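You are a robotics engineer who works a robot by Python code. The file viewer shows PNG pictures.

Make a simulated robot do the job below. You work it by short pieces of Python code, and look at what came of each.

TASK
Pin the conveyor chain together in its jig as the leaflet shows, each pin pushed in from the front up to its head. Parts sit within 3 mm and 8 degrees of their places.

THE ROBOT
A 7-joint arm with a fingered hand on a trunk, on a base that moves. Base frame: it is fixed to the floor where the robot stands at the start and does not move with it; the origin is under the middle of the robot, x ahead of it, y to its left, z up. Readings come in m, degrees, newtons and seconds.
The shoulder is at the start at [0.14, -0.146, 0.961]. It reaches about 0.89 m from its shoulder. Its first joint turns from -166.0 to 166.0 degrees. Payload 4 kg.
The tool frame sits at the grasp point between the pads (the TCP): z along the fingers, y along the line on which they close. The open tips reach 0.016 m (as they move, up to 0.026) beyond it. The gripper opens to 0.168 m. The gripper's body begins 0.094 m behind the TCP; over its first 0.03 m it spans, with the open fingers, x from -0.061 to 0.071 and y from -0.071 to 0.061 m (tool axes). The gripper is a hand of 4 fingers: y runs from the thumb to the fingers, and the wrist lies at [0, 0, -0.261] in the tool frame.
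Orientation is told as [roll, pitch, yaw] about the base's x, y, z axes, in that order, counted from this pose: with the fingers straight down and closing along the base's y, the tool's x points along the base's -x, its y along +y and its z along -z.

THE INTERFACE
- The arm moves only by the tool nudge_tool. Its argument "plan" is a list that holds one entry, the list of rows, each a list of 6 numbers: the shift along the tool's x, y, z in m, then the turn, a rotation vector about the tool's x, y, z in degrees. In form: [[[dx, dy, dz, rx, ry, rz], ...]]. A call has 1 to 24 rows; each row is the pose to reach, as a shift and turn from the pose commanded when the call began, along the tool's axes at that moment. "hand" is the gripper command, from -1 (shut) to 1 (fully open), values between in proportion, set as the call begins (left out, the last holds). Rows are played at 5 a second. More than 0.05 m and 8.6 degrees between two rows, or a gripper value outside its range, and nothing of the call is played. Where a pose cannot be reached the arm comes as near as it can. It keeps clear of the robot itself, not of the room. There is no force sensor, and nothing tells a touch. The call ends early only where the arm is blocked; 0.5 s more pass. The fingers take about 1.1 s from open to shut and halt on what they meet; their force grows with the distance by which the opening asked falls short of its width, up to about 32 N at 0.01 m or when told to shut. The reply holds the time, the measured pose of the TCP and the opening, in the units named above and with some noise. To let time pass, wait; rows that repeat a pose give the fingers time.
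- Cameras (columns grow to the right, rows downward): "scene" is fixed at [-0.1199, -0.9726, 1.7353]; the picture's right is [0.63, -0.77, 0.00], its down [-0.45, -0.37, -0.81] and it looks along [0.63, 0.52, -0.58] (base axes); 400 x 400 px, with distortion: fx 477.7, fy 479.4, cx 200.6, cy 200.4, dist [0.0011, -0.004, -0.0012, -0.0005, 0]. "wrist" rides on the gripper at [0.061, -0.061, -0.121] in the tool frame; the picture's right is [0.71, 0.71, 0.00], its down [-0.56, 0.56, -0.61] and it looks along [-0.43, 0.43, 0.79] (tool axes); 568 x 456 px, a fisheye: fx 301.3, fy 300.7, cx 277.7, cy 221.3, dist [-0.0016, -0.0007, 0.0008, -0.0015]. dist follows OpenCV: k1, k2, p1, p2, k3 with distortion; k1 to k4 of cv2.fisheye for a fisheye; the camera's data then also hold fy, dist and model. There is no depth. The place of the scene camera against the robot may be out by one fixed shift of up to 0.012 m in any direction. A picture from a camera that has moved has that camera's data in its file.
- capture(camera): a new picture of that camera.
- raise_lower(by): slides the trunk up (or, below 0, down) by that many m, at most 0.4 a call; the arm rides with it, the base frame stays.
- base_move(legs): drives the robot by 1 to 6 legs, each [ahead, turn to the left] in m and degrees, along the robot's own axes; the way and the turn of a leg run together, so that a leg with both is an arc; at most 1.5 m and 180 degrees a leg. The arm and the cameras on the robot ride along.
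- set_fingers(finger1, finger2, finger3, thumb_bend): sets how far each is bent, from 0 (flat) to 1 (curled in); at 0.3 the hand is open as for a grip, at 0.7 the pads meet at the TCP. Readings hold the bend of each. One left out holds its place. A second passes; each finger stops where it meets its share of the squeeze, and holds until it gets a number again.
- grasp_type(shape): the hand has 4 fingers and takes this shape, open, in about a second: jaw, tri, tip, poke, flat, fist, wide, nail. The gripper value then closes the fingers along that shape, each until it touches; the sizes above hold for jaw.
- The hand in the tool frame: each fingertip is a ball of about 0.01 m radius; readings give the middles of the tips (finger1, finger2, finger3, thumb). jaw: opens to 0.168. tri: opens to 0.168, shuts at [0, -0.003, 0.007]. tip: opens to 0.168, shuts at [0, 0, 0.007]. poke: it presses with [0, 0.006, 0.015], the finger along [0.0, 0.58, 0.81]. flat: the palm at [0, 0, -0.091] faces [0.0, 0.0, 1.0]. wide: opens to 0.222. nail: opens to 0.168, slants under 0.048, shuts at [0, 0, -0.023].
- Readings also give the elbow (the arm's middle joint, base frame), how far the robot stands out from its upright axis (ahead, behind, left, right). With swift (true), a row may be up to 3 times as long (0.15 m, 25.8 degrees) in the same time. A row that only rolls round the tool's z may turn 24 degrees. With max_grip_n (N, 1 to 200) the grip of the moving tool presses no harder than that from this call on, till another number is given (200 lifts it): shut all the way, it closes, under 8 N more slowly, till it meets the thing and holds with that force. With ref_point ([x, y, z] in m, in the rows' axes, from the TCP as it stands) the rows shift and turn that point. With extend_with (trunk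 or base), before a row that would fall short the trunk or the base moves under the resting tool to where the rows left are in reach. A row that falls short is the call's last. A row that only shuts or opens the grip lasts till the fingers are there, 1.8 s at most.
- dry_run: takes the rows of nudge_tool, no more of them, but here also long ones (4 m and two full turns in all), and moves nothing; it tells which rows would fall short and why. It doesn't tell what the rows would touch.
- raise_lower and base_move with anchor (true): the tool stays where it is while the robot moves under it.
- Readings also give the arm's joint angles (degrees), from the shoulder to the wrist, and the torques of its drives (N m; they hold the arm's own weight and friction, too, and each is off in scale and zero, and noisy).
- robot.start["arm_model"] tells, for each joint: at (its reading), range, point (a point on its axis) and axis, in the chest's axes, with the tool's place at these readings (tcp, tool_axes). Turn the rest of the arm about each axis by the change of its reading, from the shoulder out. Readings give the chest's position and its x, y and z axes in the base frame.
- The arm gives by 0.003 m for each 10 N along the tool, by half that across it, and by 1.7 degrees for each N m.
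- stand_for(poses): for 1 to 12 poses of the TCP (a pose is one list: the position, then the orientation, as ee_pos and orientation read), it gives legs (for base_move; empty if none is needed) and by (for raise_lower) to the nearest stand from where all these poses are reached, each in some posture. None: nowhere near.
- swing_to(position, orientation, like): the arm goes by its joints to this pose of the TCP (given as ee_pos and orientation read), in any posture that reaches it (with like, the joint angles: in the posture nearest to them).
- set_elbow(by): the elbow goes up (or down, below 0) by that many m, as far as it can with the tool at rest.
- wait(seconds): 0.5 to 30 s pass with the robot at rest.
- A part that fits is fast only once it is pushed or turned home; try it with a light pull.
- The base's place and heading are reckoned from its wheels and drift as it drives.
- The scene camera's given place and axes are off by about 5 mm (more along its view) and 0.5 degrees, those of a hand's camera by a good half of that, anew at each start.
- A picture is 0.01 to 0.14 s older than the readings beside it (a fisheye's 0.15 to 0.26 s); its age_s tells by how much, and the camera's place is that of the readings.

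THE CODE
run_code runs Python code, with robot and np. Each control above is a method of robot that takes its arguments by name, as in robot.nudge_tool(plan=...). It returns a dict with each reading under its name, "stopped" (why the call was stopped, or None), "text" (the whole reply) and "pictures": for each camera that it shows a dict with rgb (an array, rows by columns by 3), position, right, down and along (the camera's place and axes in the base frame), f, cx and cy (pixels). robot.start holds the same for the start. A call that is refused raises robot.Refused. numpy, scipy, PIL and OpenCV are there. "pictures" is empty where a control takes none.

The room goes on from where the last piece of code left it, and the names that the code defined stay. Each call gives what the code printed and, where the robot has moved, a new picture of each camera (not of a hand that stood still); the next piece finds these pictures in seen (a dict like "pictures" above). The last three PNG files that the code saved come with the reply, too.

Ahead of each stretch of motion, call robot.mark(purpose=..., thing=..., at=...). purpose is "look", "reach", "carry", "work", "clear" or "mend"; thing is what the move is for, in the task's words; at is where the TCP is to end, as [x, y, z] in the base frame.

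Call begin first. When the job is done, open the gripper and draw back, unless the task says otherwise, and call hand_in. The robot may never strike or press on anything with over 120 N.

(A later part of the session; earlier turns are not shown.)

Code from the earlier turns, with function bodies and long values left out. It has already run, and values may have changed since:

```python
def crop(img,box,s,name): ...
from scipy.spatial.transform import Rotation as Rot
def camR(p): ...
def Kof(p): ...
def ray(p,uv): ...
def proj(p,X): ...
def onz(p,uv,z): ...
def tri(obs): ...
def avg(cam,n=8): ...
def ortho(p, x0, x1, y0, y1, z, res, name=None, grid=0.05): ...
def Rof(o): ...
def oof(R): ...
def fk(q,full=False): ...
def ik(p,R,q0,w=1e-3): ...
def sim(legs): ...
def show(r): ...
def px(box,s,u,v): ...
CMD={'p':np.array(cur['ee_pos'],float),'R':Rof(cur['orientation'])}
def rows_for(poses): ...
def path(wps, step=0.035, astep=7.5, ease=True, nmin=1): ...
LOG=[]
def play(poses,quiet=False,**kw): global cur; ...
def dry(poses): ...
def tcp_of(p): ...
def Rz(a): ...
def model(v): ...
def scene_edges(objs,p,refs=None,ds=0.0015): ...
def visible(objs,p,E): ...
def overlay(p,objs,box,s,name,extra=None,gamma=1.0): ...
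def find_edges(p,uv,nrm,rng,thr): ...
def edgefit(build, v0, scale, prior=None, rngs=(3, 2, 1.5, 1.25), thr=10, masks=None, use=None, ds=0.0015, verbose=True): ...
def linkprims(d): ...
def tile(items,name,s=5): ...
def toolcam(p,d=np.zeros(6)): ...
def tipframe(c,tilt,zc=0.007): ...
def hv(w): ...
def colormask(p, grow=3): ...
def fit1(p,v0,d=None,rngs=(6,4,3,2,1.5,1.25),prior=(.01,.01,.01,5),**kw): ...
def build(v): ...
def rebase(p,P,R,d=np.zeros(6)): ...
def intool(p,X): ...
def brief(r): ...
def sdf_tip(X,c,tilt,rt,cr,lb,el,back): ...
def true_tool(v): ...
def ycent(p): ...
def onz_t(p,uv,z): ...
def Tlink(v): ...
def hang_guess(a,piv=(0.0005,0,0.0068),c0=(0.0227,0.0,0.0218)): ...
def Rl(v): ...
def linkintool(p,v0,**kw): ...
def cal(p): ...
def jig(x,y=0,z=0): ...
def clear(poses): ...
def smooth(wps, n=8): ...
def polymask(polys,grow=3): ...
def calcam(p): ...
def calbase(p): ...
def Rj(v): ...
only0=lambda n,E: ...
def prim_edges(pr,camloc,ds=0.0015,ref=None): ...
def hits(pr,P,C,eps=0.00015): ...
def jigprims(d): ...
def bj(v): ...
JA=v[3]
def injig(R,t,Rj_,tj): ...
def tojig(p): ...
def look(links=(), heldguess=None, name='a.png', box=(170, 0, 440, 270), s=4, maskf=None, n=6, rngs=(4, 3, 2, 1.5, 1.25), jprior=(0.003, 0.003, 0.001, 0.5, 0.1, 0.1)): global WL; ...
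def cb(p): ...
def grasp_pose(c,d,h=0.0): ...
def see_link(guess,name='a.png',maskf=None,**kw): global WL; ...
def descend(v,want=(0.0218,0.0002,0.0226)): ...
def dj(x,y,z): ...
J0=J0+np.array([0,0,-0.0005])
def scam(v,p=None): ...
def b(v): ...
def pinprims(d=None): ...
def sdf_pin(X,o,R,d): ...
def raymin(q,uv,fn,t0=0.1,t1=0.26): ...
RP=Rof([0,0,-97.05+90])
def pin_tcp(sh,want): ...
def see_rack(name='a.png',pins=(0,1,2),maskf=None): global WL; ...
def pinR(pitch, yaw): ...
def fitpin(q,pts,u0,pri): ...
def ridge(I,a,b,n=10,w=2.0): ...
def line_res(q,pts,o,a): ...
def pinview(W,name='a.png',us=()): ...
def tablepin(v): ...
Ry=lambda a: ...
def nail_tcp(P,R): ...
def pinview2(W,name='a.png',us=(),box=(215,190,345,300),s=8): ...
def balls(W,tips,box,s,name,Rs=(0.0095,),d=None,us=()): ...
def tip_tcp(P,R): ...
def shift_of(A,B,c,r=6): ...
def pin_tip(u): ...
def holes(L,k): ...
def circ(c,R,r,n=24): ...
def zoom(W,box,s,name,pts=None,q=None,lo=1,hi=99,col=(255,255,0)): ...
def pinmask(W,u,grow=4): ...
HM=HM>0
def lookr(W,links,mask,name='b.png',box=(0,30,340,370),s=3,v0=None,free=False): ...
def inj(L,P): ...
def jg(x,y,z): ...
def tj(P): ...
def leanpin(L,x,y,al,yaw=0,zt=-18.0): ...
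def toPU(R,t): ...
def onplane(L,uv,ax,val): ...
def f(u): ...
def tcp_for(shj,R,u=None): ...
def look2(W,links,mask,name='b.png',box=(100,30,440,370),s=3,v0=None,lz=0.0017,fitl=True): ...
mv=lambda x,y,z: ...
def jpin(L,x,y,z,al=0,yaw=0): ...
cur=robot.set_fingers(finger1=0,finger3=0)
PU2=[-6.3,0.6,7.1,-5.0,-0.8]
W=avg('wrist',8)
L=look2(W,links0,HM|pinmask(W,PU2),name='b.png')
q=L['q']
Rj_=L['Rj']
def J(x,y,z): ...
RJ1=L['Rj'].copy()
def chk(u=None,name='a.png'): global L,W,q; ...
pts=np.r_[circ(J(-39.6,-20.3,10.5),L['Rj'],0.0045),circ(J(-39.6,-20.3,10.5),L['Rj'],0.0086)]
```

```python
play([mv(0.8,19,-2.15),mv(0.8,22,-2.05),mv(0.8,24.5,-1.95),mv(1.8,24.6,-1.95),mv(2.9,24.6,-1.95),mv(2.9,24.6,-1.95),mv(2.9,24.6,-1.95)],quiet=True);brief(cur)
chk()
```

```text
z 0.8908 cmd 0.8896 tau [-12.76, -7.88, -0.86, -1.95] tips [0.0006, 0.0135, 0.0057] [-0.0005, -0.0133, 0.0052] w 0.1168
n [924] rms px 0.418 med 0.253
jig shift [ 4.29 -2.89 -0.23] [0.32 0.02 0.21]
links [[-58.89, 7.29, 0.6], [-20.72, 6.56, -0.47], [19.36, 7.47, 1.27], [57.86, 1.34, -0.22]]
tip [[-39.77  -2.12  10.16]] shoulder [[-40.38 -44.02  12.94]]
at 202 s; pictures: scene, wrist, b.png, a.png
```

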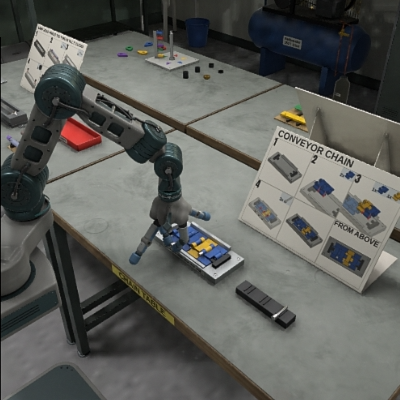

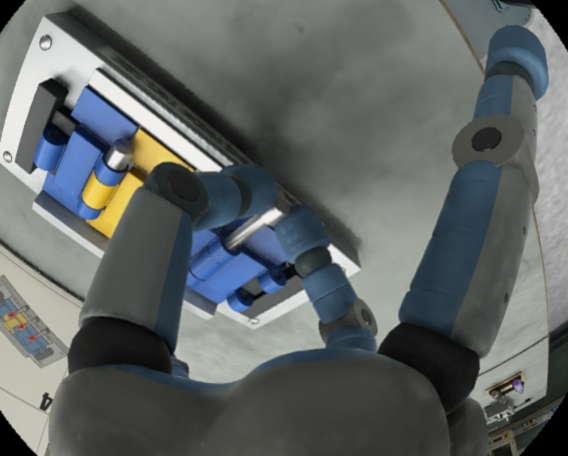

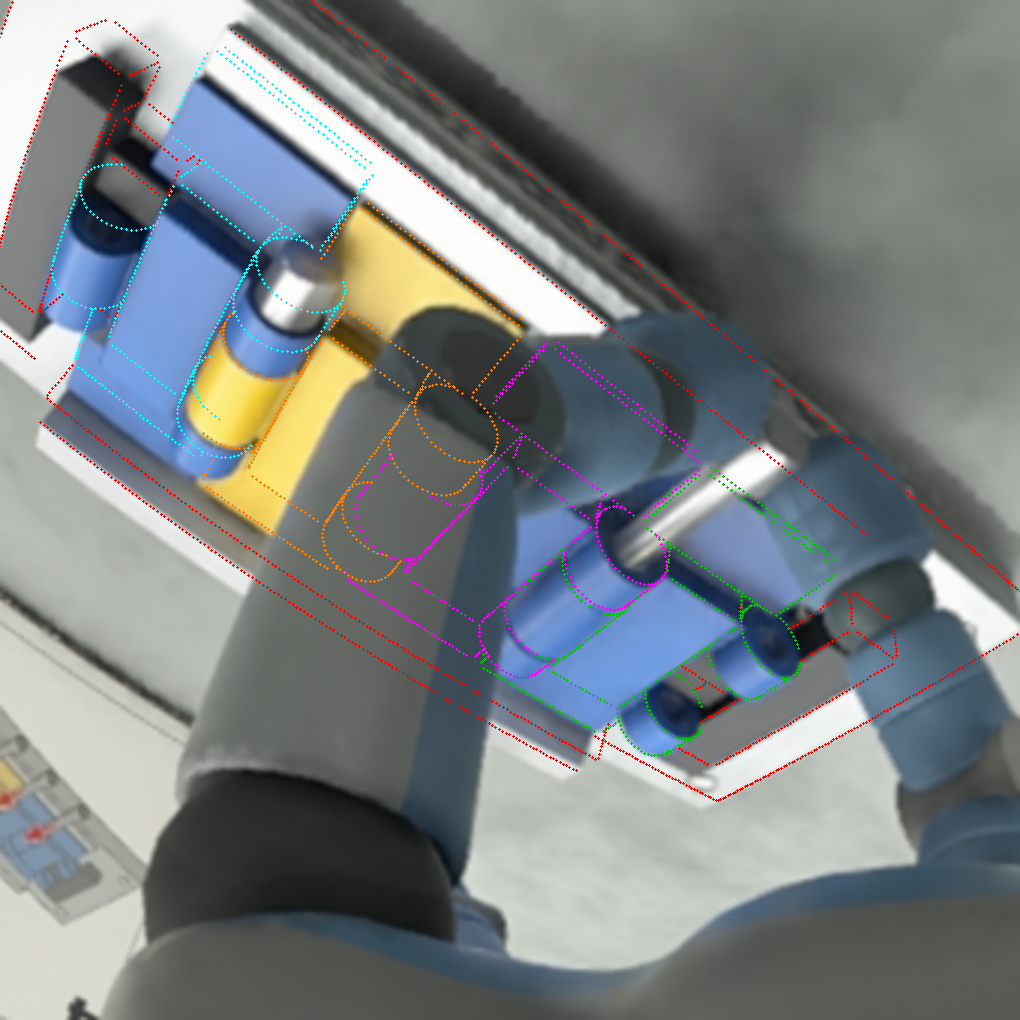

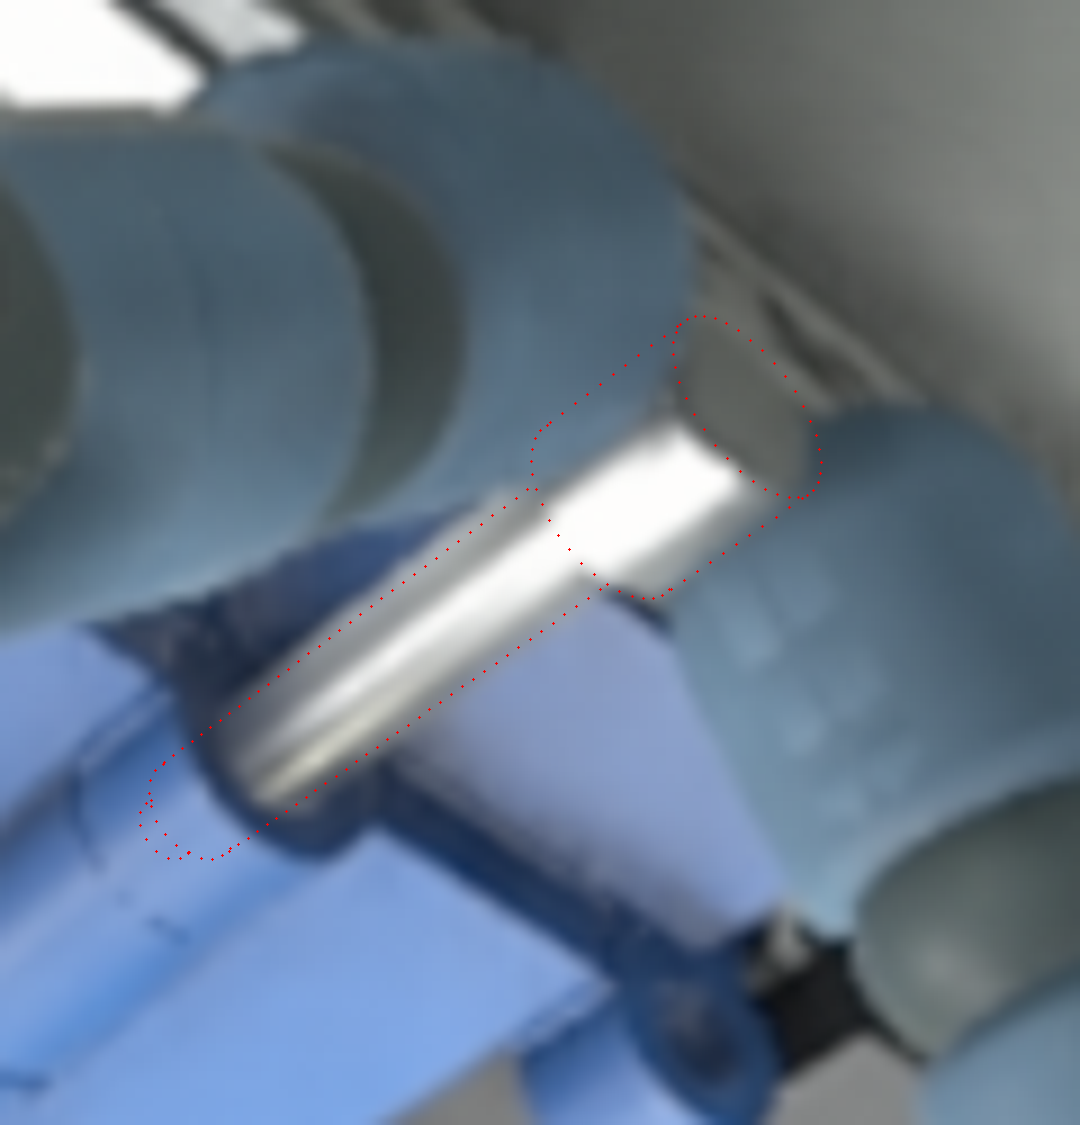

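```python
print(cur['joint torques'],cur['ee_pos'],cur['orientation'],cur['fingertips'])
linksP=[(-0.0586,0.0007,0),(-0.0205,0.0007,0),(0.0199,0.0007,0.5),(0.0583,0.0009,0)]
best=None
for dy in(3,4.5):
  for dx in (0,2):
    v0=np.r_[J0+dj(2+dx,dy,-0.7),JA+0.3,0,0.25]
    Lx=look2(W,linksP,HM|pinmask(W,PU2),name='b.png',box=(20,60,360,400),v0=v0)
L=Lx
print('tip',inj(L,CMD['p']+CMD['R']@pin_tip(PU2)*1e-3).round(2),'shoulder',inj(L,CMD['p']+CMD['R']@np.array(PU2[:3])*1e-3).round(2))
for k in(1,3): print(inj(L,CMD['p']+CMD['R']@np.array(cur['fingertips'][k])).round(2))
zoom(W,(185,195,305,315),9,'c.png',None,q,hi=85)
```

```text
[-0.03, -0.73, -12.76, -7.88, -0.86, -1.95, 0.07] [0.6026, -0.2868, 0.8908] [0.4, -0.8, -7.3] [[0.1292, -0.0002, -0.0174], [0.0006, 0.0135, 0.0057], [-0.1289, -0.0003, -0.0165], [-0.0005, -0.0133, 0.0052]]
n [1256] rms px 0.365 med 0.206
jig shift [ 3.88  4.1  -0.15] [ 0.48 -0.33 -0.26]
links [[-58.61, 0.66, -0.29], [-20.42, -0.12, -0.5], [19.81, 0.58, 1.01], [58.22, 1.0, -0.12]]
n [1256] rms px 0.364 med 0.206
jig shift [ 3.88  4.1  -0.15] [ 0.48 -0.33 -0.25]
links [[-58.61, 0.66, -0.29], [-20.42, -0.12, -0.5], [19.81, 0.58, 1.01], [58.22, 0.99, -0.12]]
n [1256] rms px 0.365 med 0.206
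jig shift [ 3.88  4.1  -0.15] [ 0.48 -0.33 -0.26]
links [[-58.61, 0.66, -0.29], [-20.42, -0.12, -0.5], [19.81, 0.58, 1.01], [58.22, 1.0, -0.12]]
n [1256] rms px 0.364 med 0.206
jig shift [ 3.88  4.1  -0.15] [ 0.48 -0.33 -0.25]
links [[-58.61, 0.66, -0.29], [-20.42, -0.12, -0.5], [19.81, 0.58, 1.01], [58.22, 0.99, -0.12]]
tip [[-39.37  -8.91  10.33]] shoulder [[-40.08 -50.78  13.48]]
[[-53.   -57.65  14.86]]
[[-26.19 -56.65  15.24]]
at 202 s; pictures: b.png, c.png
```

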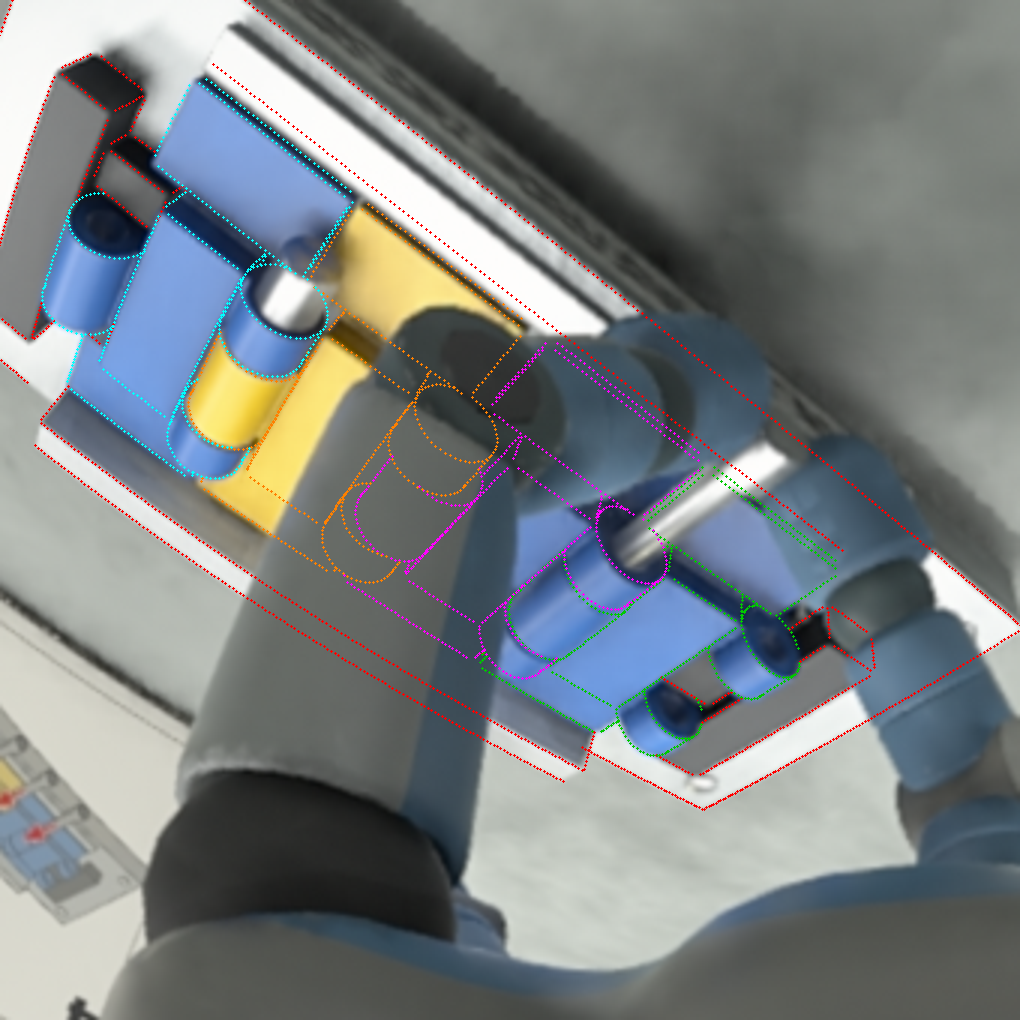

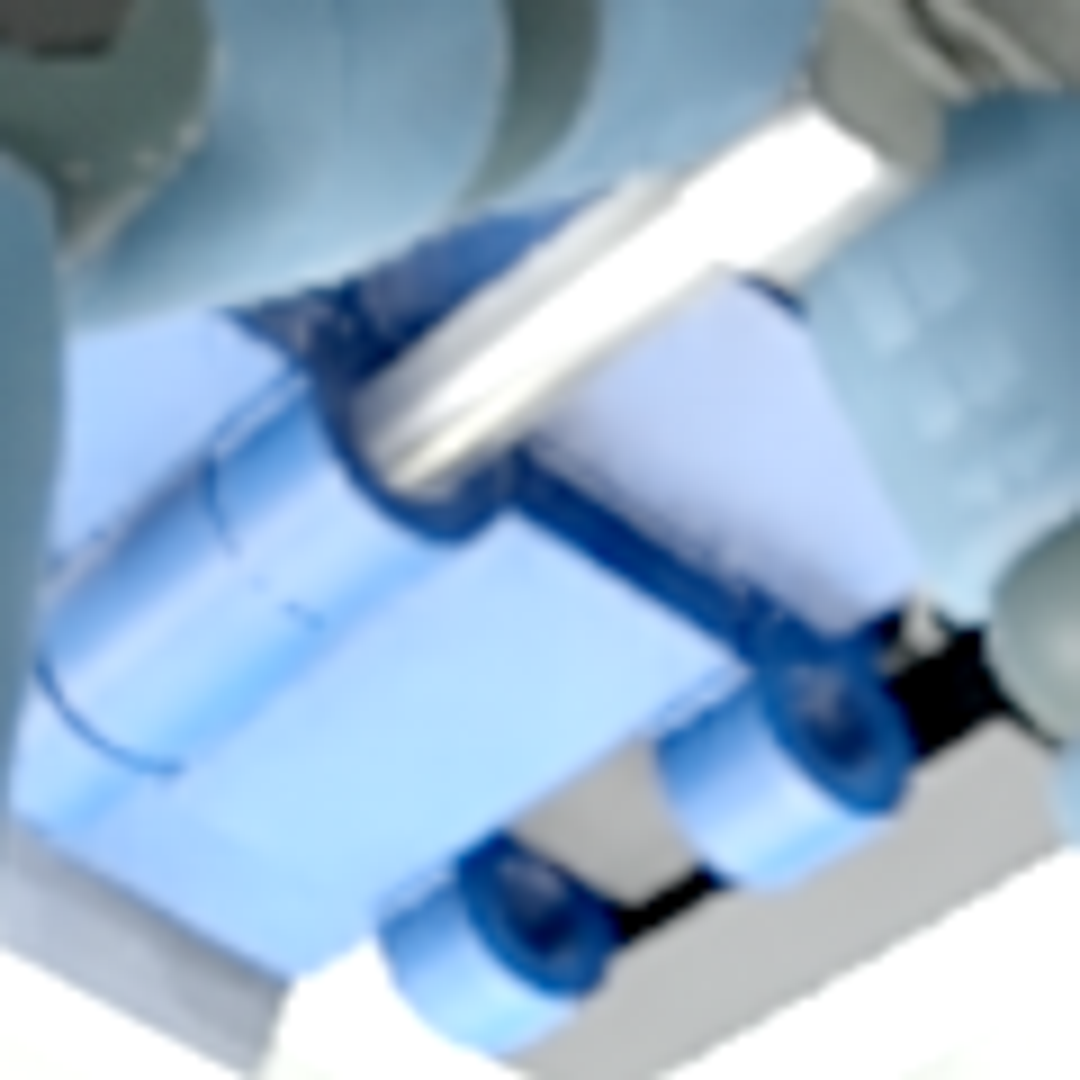

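```python
am=robot.start['arm_model'];print(type(am), list(am.keys()) if isinstance(am,dict) else am)
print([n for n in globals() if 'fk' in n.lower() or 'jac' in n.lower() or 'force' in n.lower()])
```

```text
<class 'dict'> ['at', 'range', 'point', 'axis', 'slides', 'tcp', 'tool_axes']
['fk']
at 202 s; pictures: none, as the robot has not moved
```

```python
def axes_at(r):
    qv=np.radians(np.array(r['joint angles'])-np.array(am['at']))
    R=np.eye(3);t=np.zeros(3);P=[];A=[]
    for i in range(7):
        p=R@np.array(am['point'][i])+t;a=R@np.array(am['axis'][i]);P.append(p);A.append(a)
        Ri=Rot.from_rotvec(a*qv[i]).as_matrix();R=Ri@R;t=Ri@(t-p)+p
    tcp=R@np.array(am['tcp'])+t
    C=np.array(r['chest axes']).T;c=np.array(r['chest position'])
    return np.array(P)@C.T+c,np.array(A)@C.T,C@tcp+c
def force(r,tau0,pt=None):
    P,A,tcp=axes_at(r);pt=tcp+np.array([0,0,-0.007]) if pt is None else pt
    Jv=np.cross(A,pt-P)
    d=np.array(r['joint torques'])-np.array(tau0)
    w=1/np.array([.8,.8,.4,.3,.07,.1,.05])
    F=-np.linalg.lstsq(Jv*w[:,None],d*w,rcond=None)[0]
    print('Jv(jig)',(Jv@RJ1).round(3).tolist());print('d',d.round(2),'fit',(-Jv@F).round(2))
    return F@RJ1
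print(force(cur,[0.3,0.4,-11.2,-4.75,0.0,-0.03,0.04]))
print(axes_at(cur)[2],cur['ee_pos'])
```

```text
Jv(jig) [[0.41, -0.141, -0.001], [0.273, -0.235, -0.001], [-0.146, -0.163, -0.361], [-0.297, -0.335, -0.228], [0.203, -0.175, -0.004], [-0.175, -0.203, -0.003], [-0.0, -0.0, -0.0]]
d [-0.33 -1.13 -1.56 -3.13 -0.86 -1.92  0.03] fit [-0.15 -1.16 -1.52 -3.16 -0.86 -1.91 -0.  ]
[-2.2259 -7.5157  0.0673]
[ 0.6015 -0.2861  0.8893] [0.6026, -0.2868, 0.8908]
at 202 s; pictures: none, as the robot has not moved
```

```python
robot.mark(purpose='mend',thing='pin',at=[float(x) for x in mv(0.1,19,-1.9)[0]])
play([mv(1.5,21.5,-1.95),mv(0.4,19,-1.9),mv(0.1,18.6,-1.9),mv(0.1,18.6,-1.9),mv(0.1,18.6,-1.9)],quiet=True);brief(cur)
L['links']=linksP
chk()
zoom(W,(185,205,295,315),10,'c.png',None,q,hi=85)
```

```text
z 0.8896 cmd 0.8896 tau [-11.3, -4.65, 0.08, 0.04] tips [0.0006, 0.0135, 0.0057] [-0.0005, -0.0133, 0.0052] w 0.1171
n [1235] rms px 0.361 med 0.214
jig shift [ 1.95  0.09 -0.63] [ 0.37 -0.04  0.25]
links [[-58.7, 0.66, -0.42], [-20.47, -0.25, -1.24], [19.84, 0.59, 0.94], [58.25, 0.98, -0.03]]
tip [[-40.25 -11.08  10.64]] shoulder [[-40.89 -52.99  13.39]]
at 203 s; pictures: scene, wrist, b.png, a.png, c.png
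```

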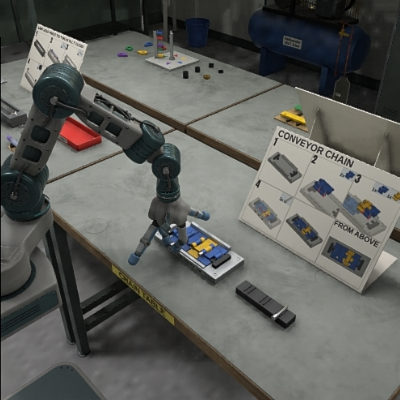

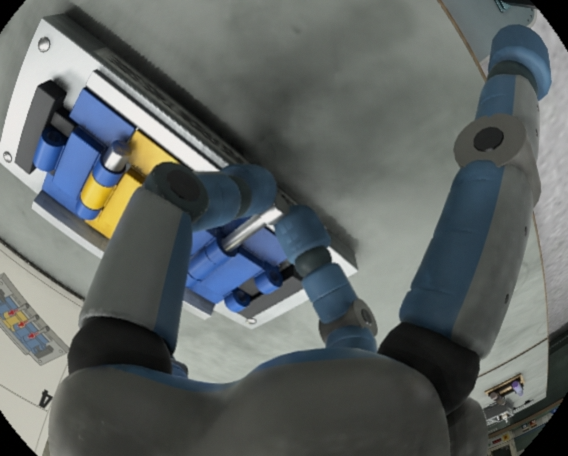

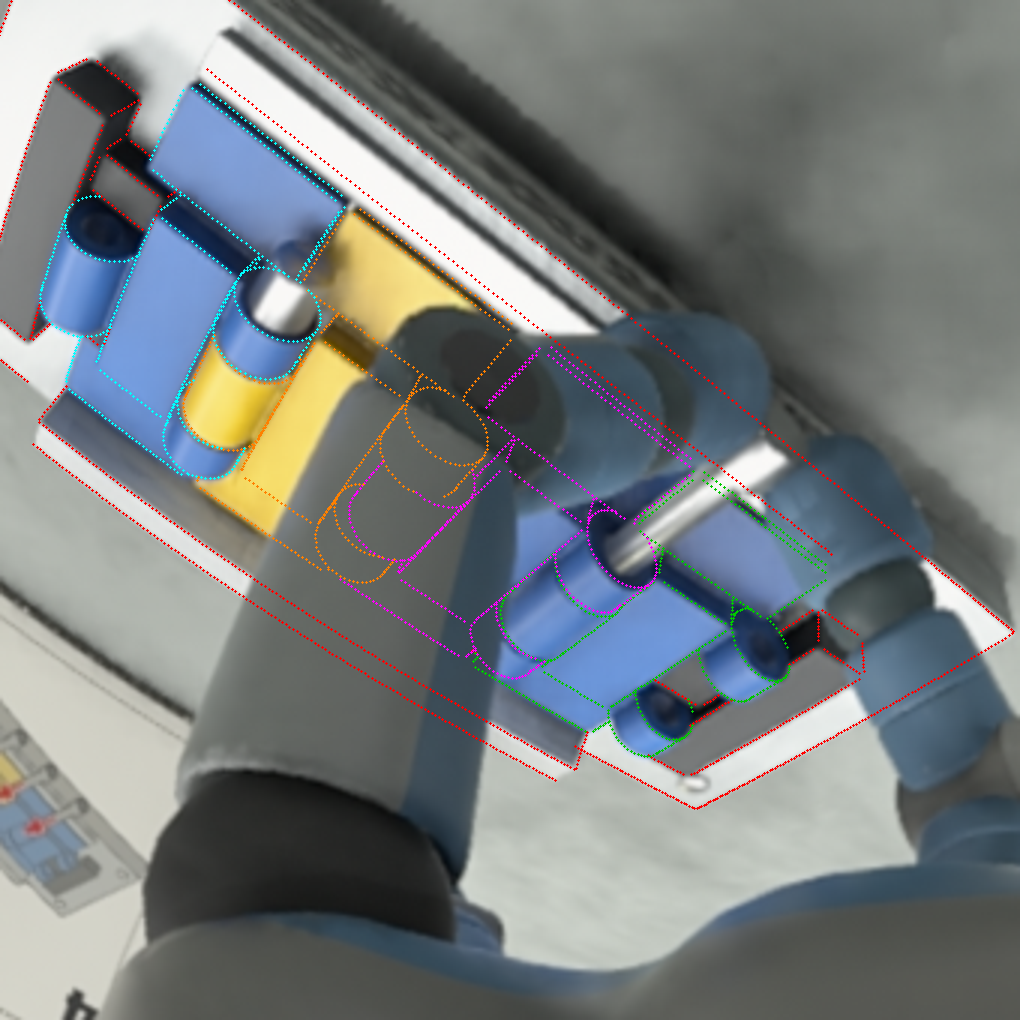

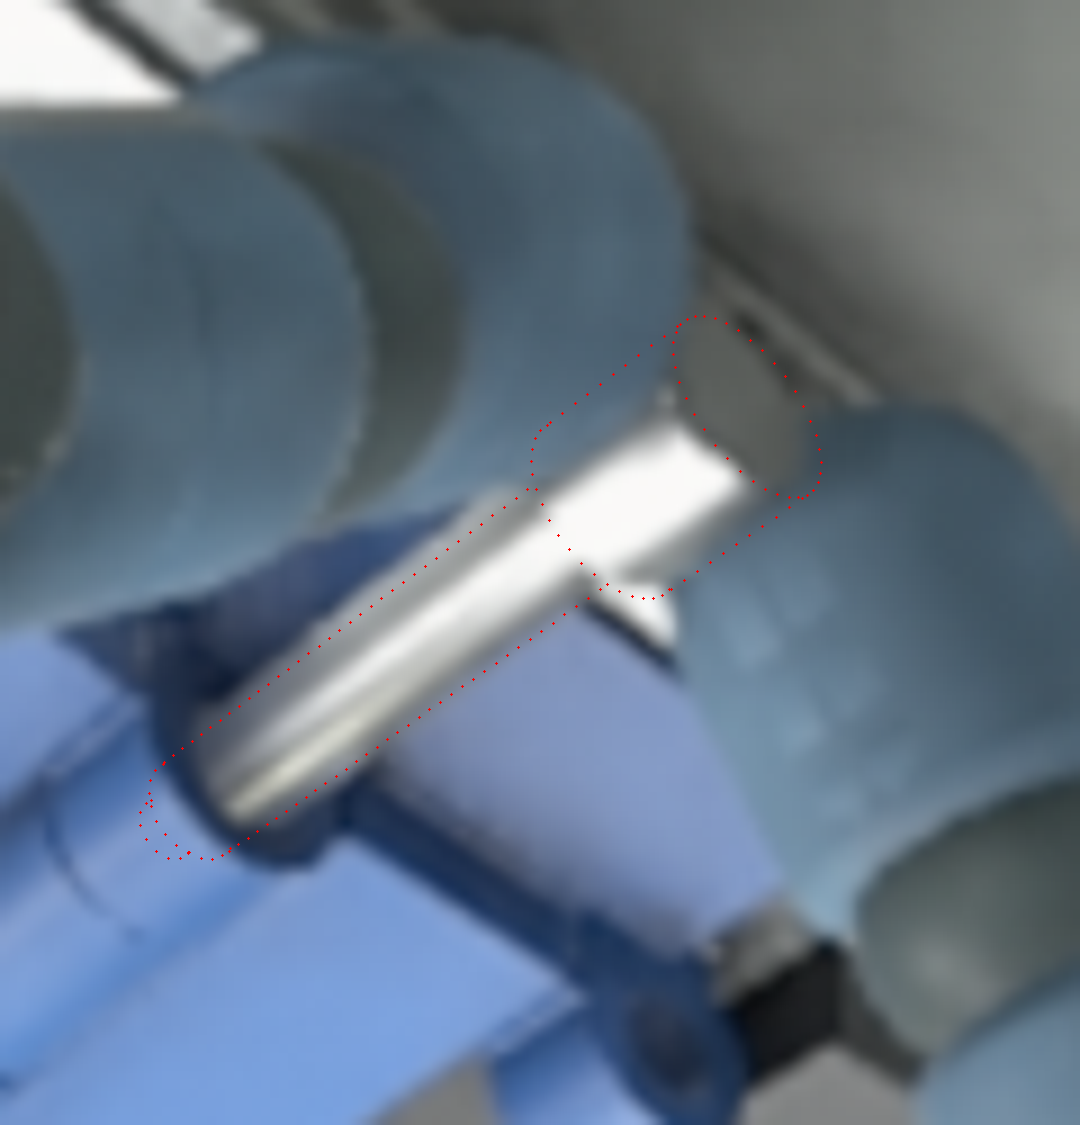

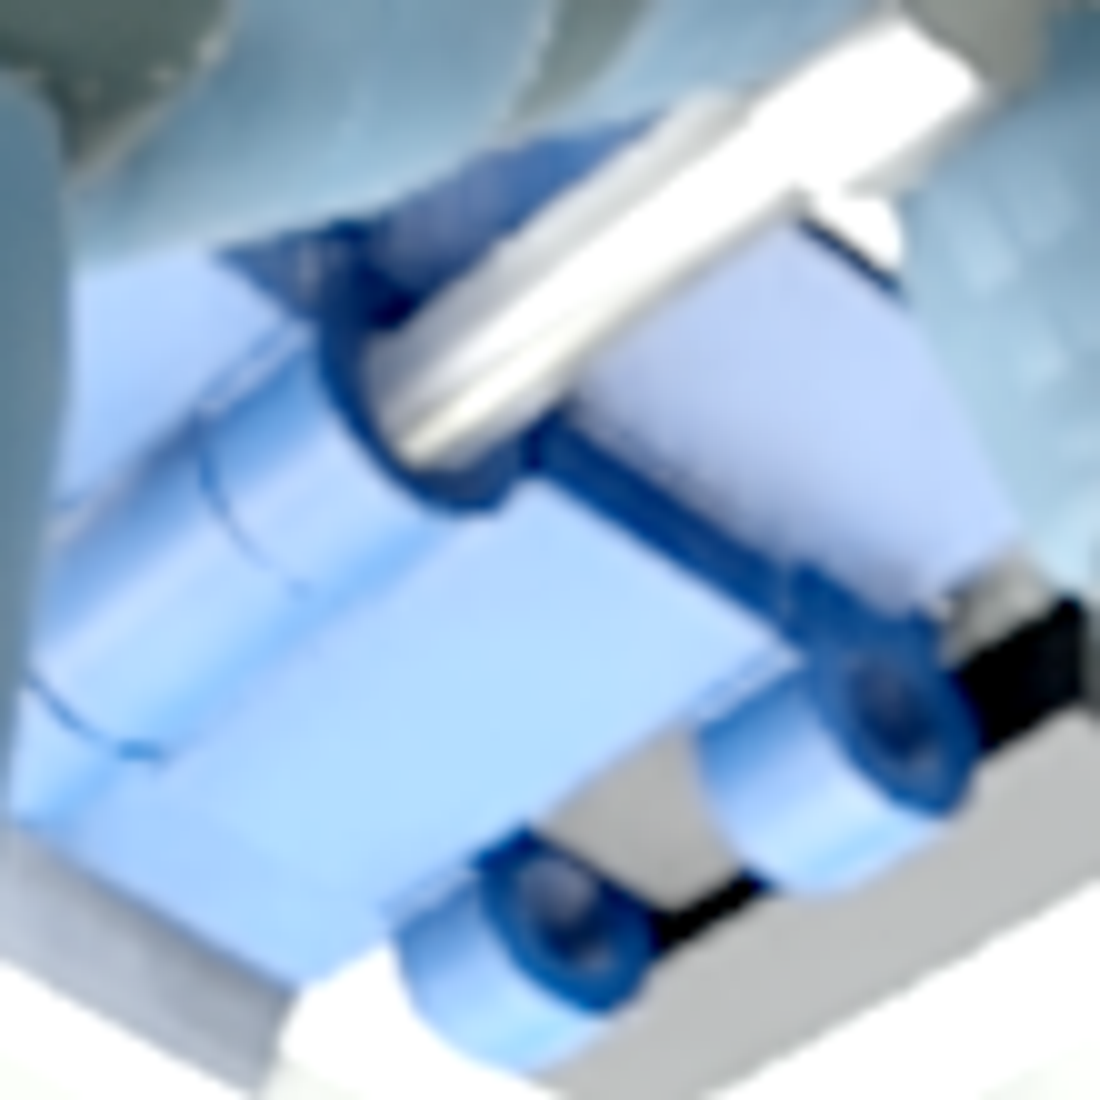

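```python
robot.mark(purpose='work',thing='pin',at=[float(x) for x in mv(0.1,24.6,-1.9)[0]])
T0=cur['joint torques']
play([mv(0.1,20.3,-1.9),mv(0.1,21.6,-1.9),mv(0.1,22.8,-1.9),mv(0.1,22.8,-1.9),mv(0.1,22.8,-1.9)],quiet=True);brief(cur)
print(force(cur,[0.3,0.4,-11.2,-4.75,0.05,0.0,0.04]))
L['links']=linksP
chk()
zoom(W,(185,205,295,315),10,'c.png',None,q,hi=85)
```

```text
z 0.8911 cmd 0.8896 tau [-12.05, -6.64, -0.88, -1.07] tips [0.0006, 0.0135, 0.0057] [-0.0005, -0.0133, 0.0052] w 0.1171
Jv(jig) [[0.411, -0.139, -0.001], [0.277, -0.238, -0.001], [-0.144, -0.161, -0.366], [-0.295, -0.333, -0.232], [0.202, -0.174, -0.005], [-0.174, -0.203, -0.004], [-0.0, -0.0, -0.0]]
d [-1.28 -1.61 -0.85 -1.89 -0.93 -1.07  0.03] fit [-0.76 -1.28 -0.94 -1.81 -0.94 -1.08 -0.  ]
[ 0.0534 -5.3351 -0.222 ]
n [1134] rms px 0.485 med 0.31
jig shift [ 1.19  0.82 -0.06] [-0.46 -0.9  -0.49]
links [[-57.97, 1.44, 0.19], [-19.81, 0.95, 0.88], [20.62, 2.07, 1.35], [58.23, 2.46, 1.03]]
tip [[-39.25  -8.04  10.7 ]] shoulder [[-39.23 -49.91  14.08]]
at 204 s; pictures: scene, wrist, b.png, a.png, c.png
```

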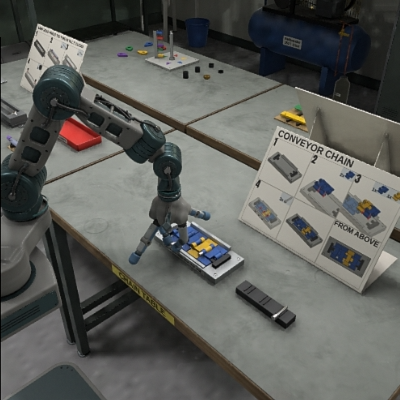

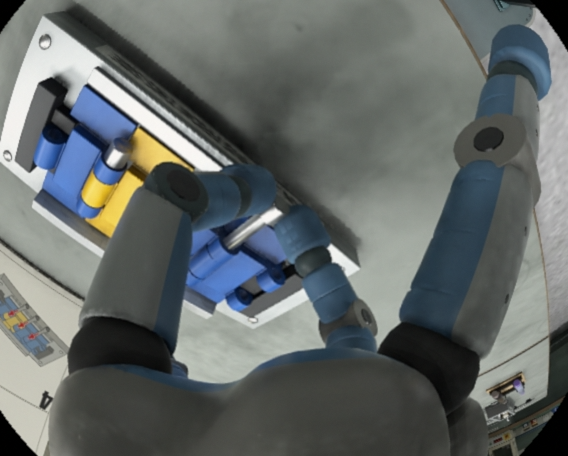

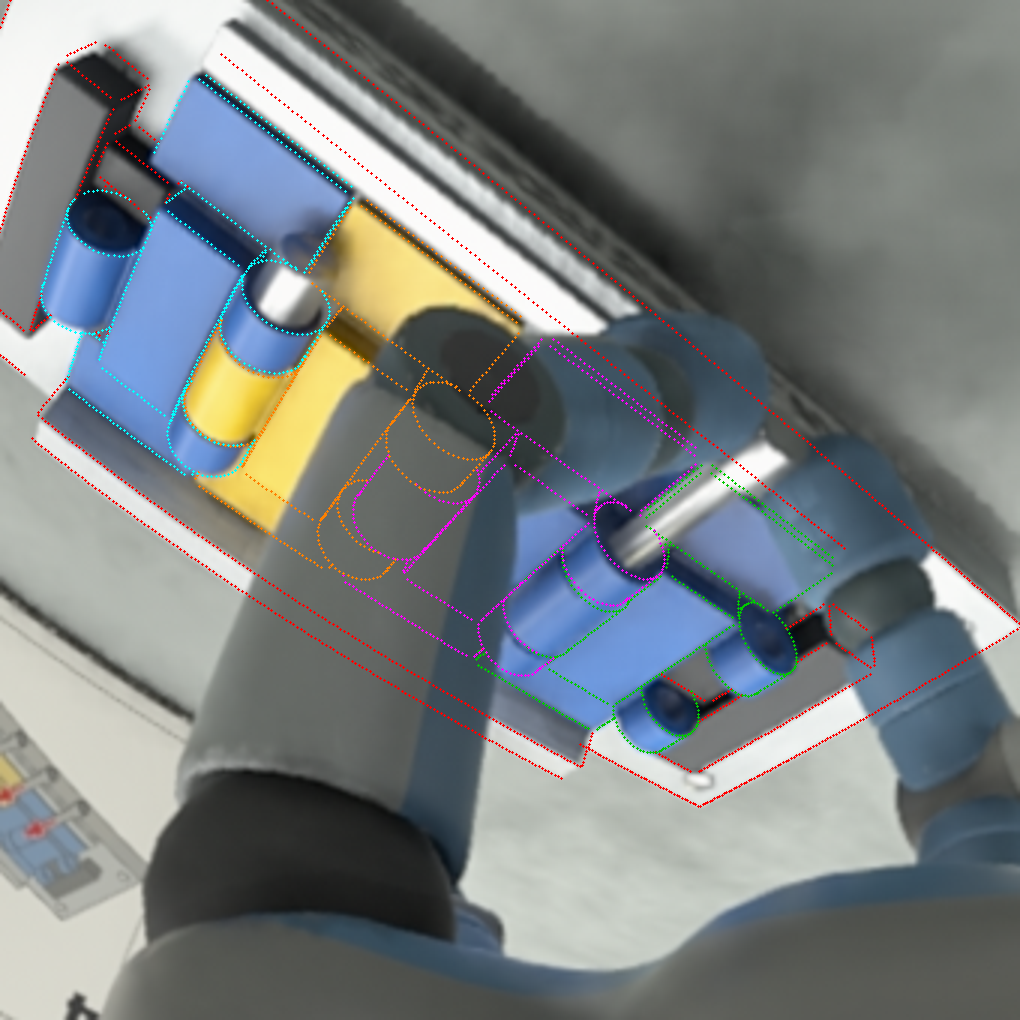

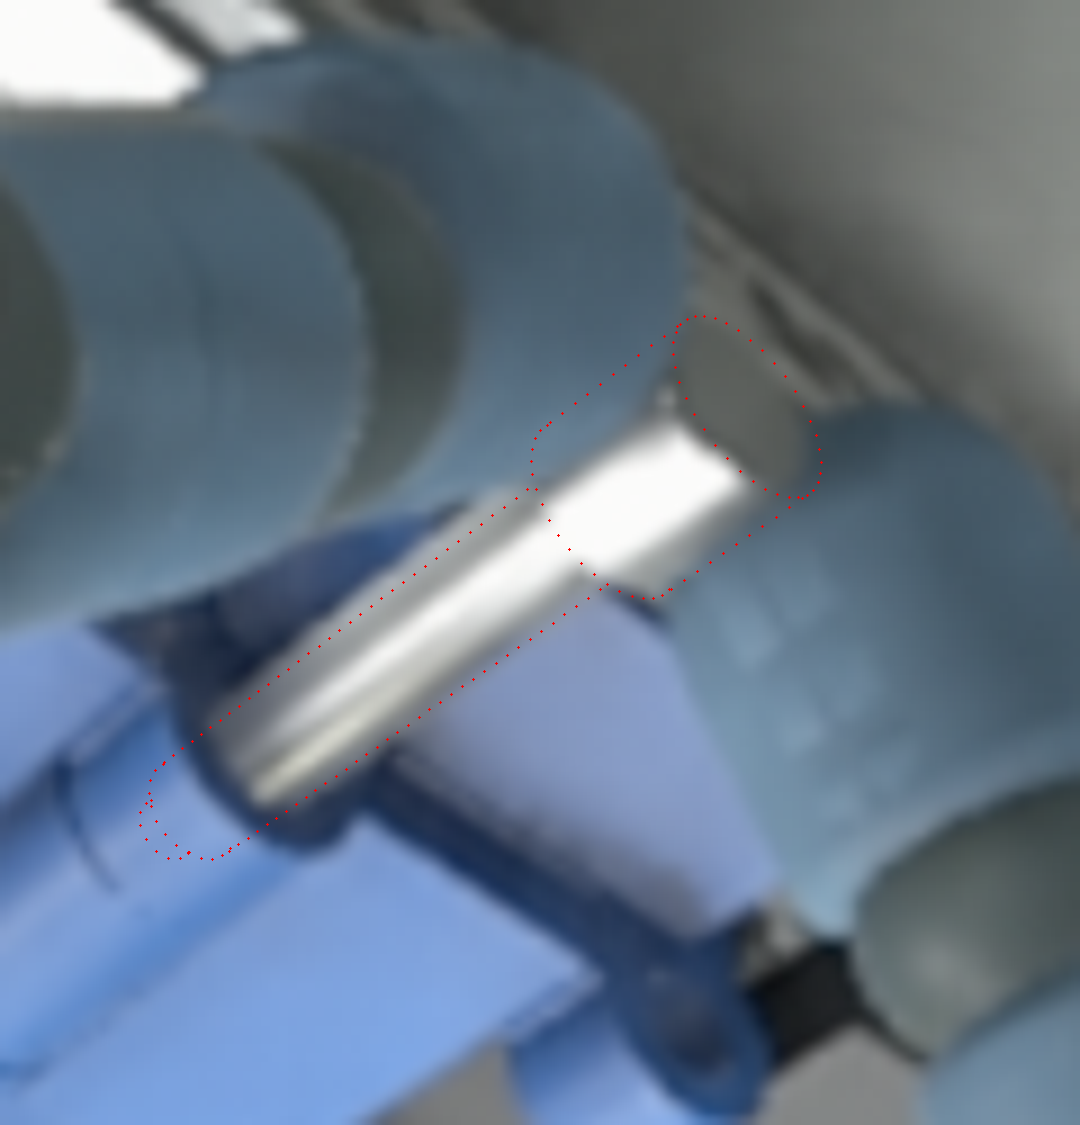

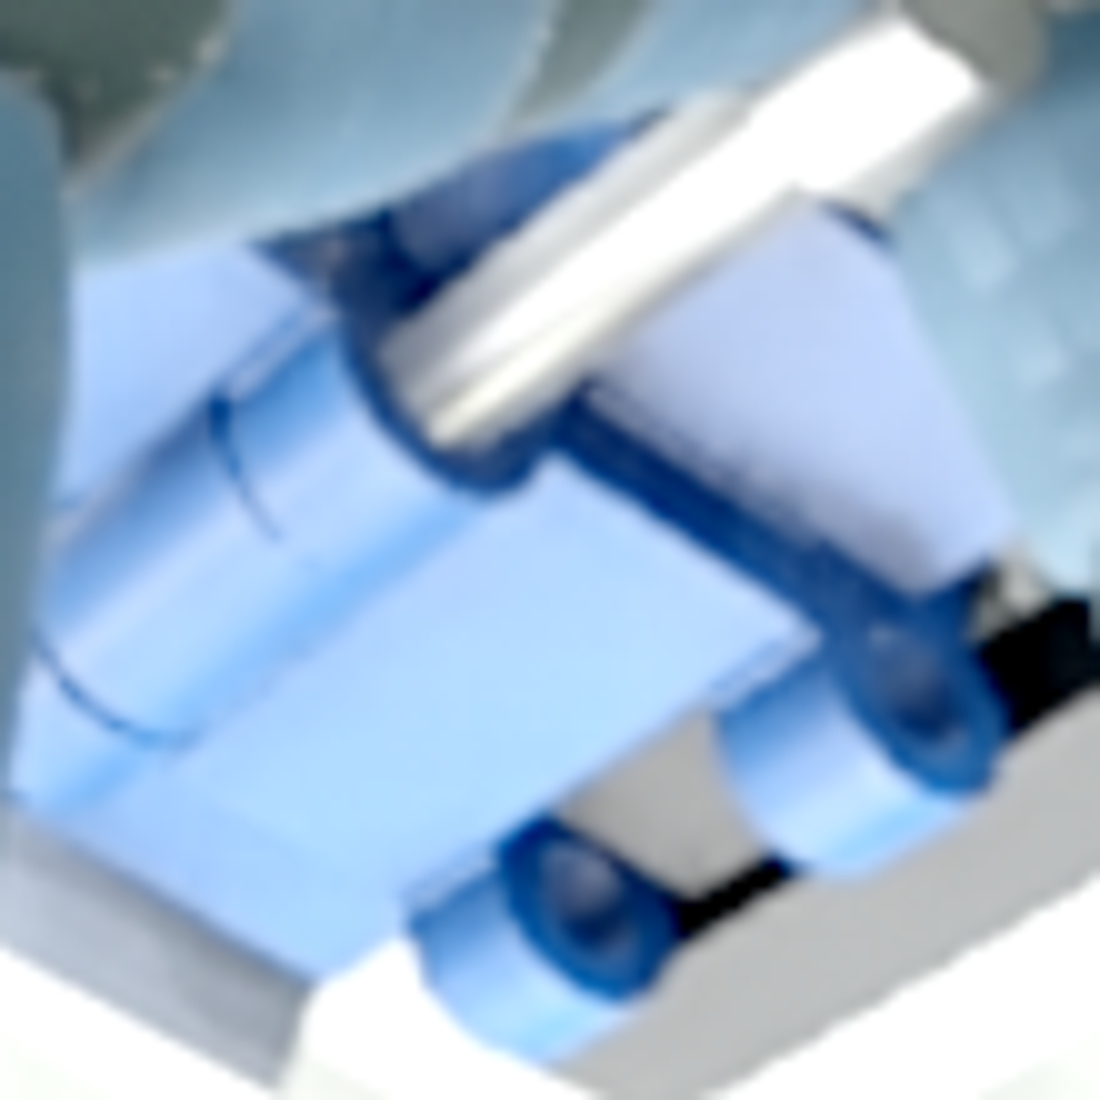

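```python
for p,R,e,o in LOG[-24:]: print(tj(p).round(1),round(p[2],4),e,o)
v0=np.r_[J0+dj(2,2.5,-0.5),JA+0.35,0,0.]
L=look2(W,linksP,HM|pinmask(W,PU2),name='b.png',box=(20,60,360,400),v0=v0);q=L['q']
print('tip',inj(L,CMD['p']+CMD['R']@pin_tip(PU2)*1e-3).round(2),'shoulder',inj(L,CMD['p']+CMD['R']@np.array(PU2[:3])*1e-3).round(2))
for k in(1,3): print(inj(L,CMD['p']+CMD['R']@np.array(cur['fingertips'][k])).round(2))
S=avg('scene',12);zoom(S,(140,205,220,275),14,'c.png')
```

```text
[208.9 -42.7  12.5] 0.8813 [0.586, -0.5358, 0.8813] [0.1, 14.7, -6.9]
[208.9 -42.7  12.5] 0.8813 [0.5858, -0.535, 0.8829] [0.0, 14.8, -7.2]
[209.5 -46.5  10.9] 0.8797 [0.5822, -0.5358, 0.88] [0.0, -3.3, -7.2]
[210.3 -46.3  10.9] 0.8797 [0.582, -0.537, 0.8809] [0.0, -3.3, -7.2]
[207.3 -52.3  28.9] 0.8977 [0.5769, -0.5328, 0.8994] [0.0, -3.3, -7.2]
[ 39.7 -76.8  22.7] 0.8915 [0.5727, -0.3621, 0.893] [-0.1, -1.1, -7.2]
[ 40.2 -67.5  20.9] 0.8897 [0.583, -0.3653, 0.8908] [-0.1, -1.1, -7.2]
[ 39.4 -60.5  21.1] 0.8899 [0.5888, -0.3653, 0.8908] [-0.1, -1.1, -7.2]
[ 39.3 -53.   21.4] 0.8902 [0.5963, -0.3634, 0.8905] [-0.1, -1.1, -7.2]
[ 39.4 -71.   22.4] 0.8912 [0.5787, -0.3643, 0.8917] [-0.1, -1.1, -7.2]
[ 39.3 -46.   23.7] 0.8925 [0.6027, -0.3663, 0.8942] [-0.1, -1.1, -7.2]
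[ 39.2 -37.   23.4] 0.8922 [0.6103, -0.3671, 0.8927] [0.0, -1.0, -7.3]
[ 39.2 -33.8  23.4] 0.8922 [0.6124, -0.3682, 0.8934] [0.0, -0.8, -7.4]
[ 67.2 -48.9  45.6] 0.9144 [0.5976, -0.3939, 0.9163] [-0.1, -1.0, -7.1]
[260.9 -45.7  22.9] 0.8917 [0.5763, -0.5864, 0.8917] [-0.1, -3.1, -7.0]
[261.  -44.9  10.9] 0.8797 [0.5755, -0.5849, 0.8821] [-0.1, -3.1, -7.1]
[261.  -44.9  10.9] 0.8797 [0.5758, -0.5845, 0.8818] [-0.1, -3.1, -7.0]
[261.  -44.9  28.9] 0.8977 [0.5754, -0.5858, 0.8979] [-0.1, -3.1, -7.1]
[-40.1 -77.5  22.8] 0.8916 [0.5828, -0.2846, 0.8925] [0.2, -1.3, -7.1]
[-39.7 -68.7  19.9] 0.8887 [0.5913, -0.2852, 0.89] [0.3, -1.3, -7.1]
[-39.2 -61.   20.5] 0.8893 [0.5981, -0.2861, 0.8895] [0.3, -1.3, -7.1]
[-37.3 -52.9  20.8] 0.8896 [0.6026, -0.2868, 0.8908] [0.4, -0.8, -7.3]
[-40.1 -58.9  20.8] 0.8896 [0.6008, -0.2868, 0.8896] [0.1, -1.3, -7.1]
[-40.1 -54.7  20.8] 0.8896 [0.6025, -0.2862, 0.8911] [0.3, -1.0, -7.3]
n [1263] rms px 0.37 med 0.202
jig shift [ 1.98  2.36 -0.57] [ 0.54 -0.18 -0.04]
links [[-58.64, 0.69, -0.19], [-20.81, -0.22, 0.18], [19.87, 0.59, 0.71], [58.25, 0.98, -0.1]]
tip [[-40.3   -8.98  10.69]] shoulder [[-41.05 -50.86  13.67]]
[[-53.98 -57.73  15.  ]]
[[-27.17 -56.75  15.44]]
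at 204 s; pictures: b.png, c.png
```

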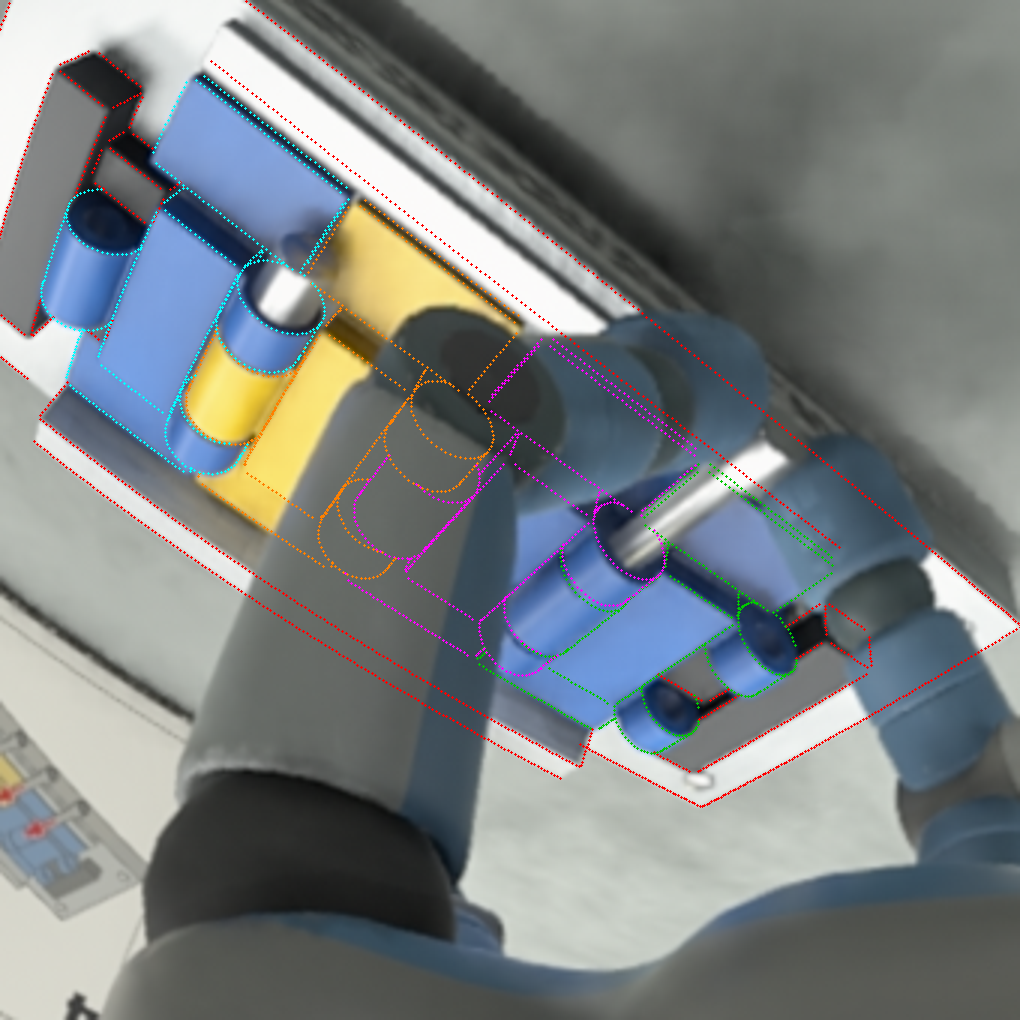

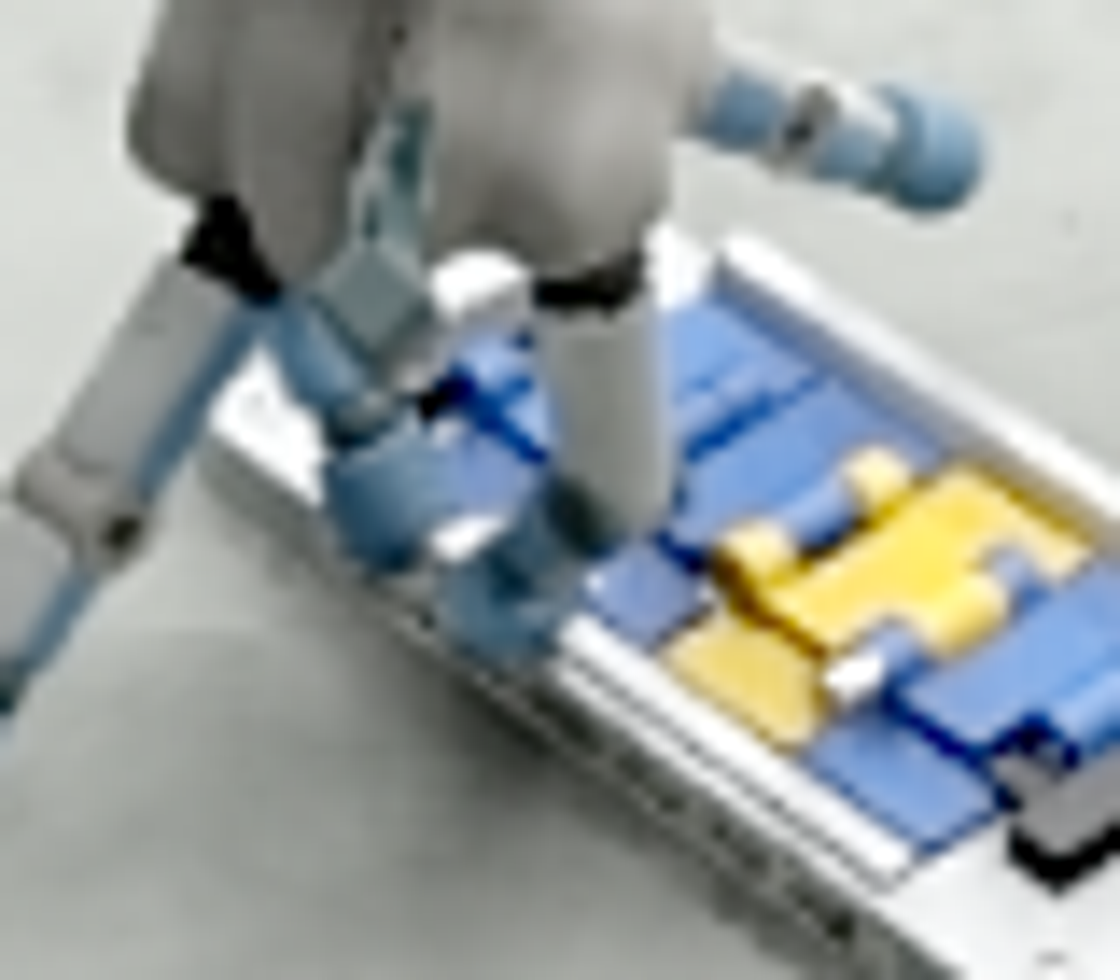

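```python
RI2=RP@Ry(-0.3)
m2=lambda x,y,z:(mv(x,y,z)[0],RI2)
play([mv(0.3,20,-1.7),m2(0.4,19.3,-0.9),m2(0.4,20.5,-0.85),m2(0.4,22.3,-0.85),m2(0.4,24,-0.85),m2(0.4,24,-0.85),m2(0.4,24,-0.85)],quiet=True);brief(cur)
print(force(cur,[0.3,0.4,-11.2,-4.75,0.05,0.0,0.04]))
L['links']=linksP
chk()
for k in(1,3): print(inj(L,CMD['p']+CMD['R']@np.array(cur['fingertips'][k])).round(2))
zoom(W,(185,205,295,315),10,'c.png',None,q,hi=85)
```

```text
z 0.8923 cmd 0.8907 tau [-11.94, -6.83, -0.92, -1.07] tips [0.0006, 0.0135, 0.0057] [-0.0005, -0.0133, 0.0052] w 0.1171
Jv(jig) [[0.411, -0.139, -0.001], [0.277, -0.237, -0.001], [-0.142, -0.162, -0.365], [-0.291, -0.335, -0.23], [0.2, -0.171, -0.002], [-0.174, -0.203, -0.001], [0.0, -0.0, -0.0]]
d [-1.03 -1.93 -0.74 -2.08 -0.97 -1.07  0.07] fit [-0.83 -1.35 -0.98 -1.87 -0.98 -1.1  -0.  ]
[ 0.1574 -5.5213 -0.2826]
n [1048] rms px 0.414 med 0.247
jig shift [ 2.52  0.98 -0.23] [-0.43  0.08 -0.28]
links [[-58.76, 1.63, 0.85], [-21.25, 1.45, 1.24], [19.35, 3.27, 1.66], [57.76, 4.41, 0.92]]
tip [[-40.46  -7.16  10.62]] shoulder [[-40.52 -49.01  14.26]]
[[-53.33 -56.07  15.63]]
[[-26.55 -54.63  16.19]]
at 206 s; pictures: scene, wrist, b.png, a.png, c.png
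```

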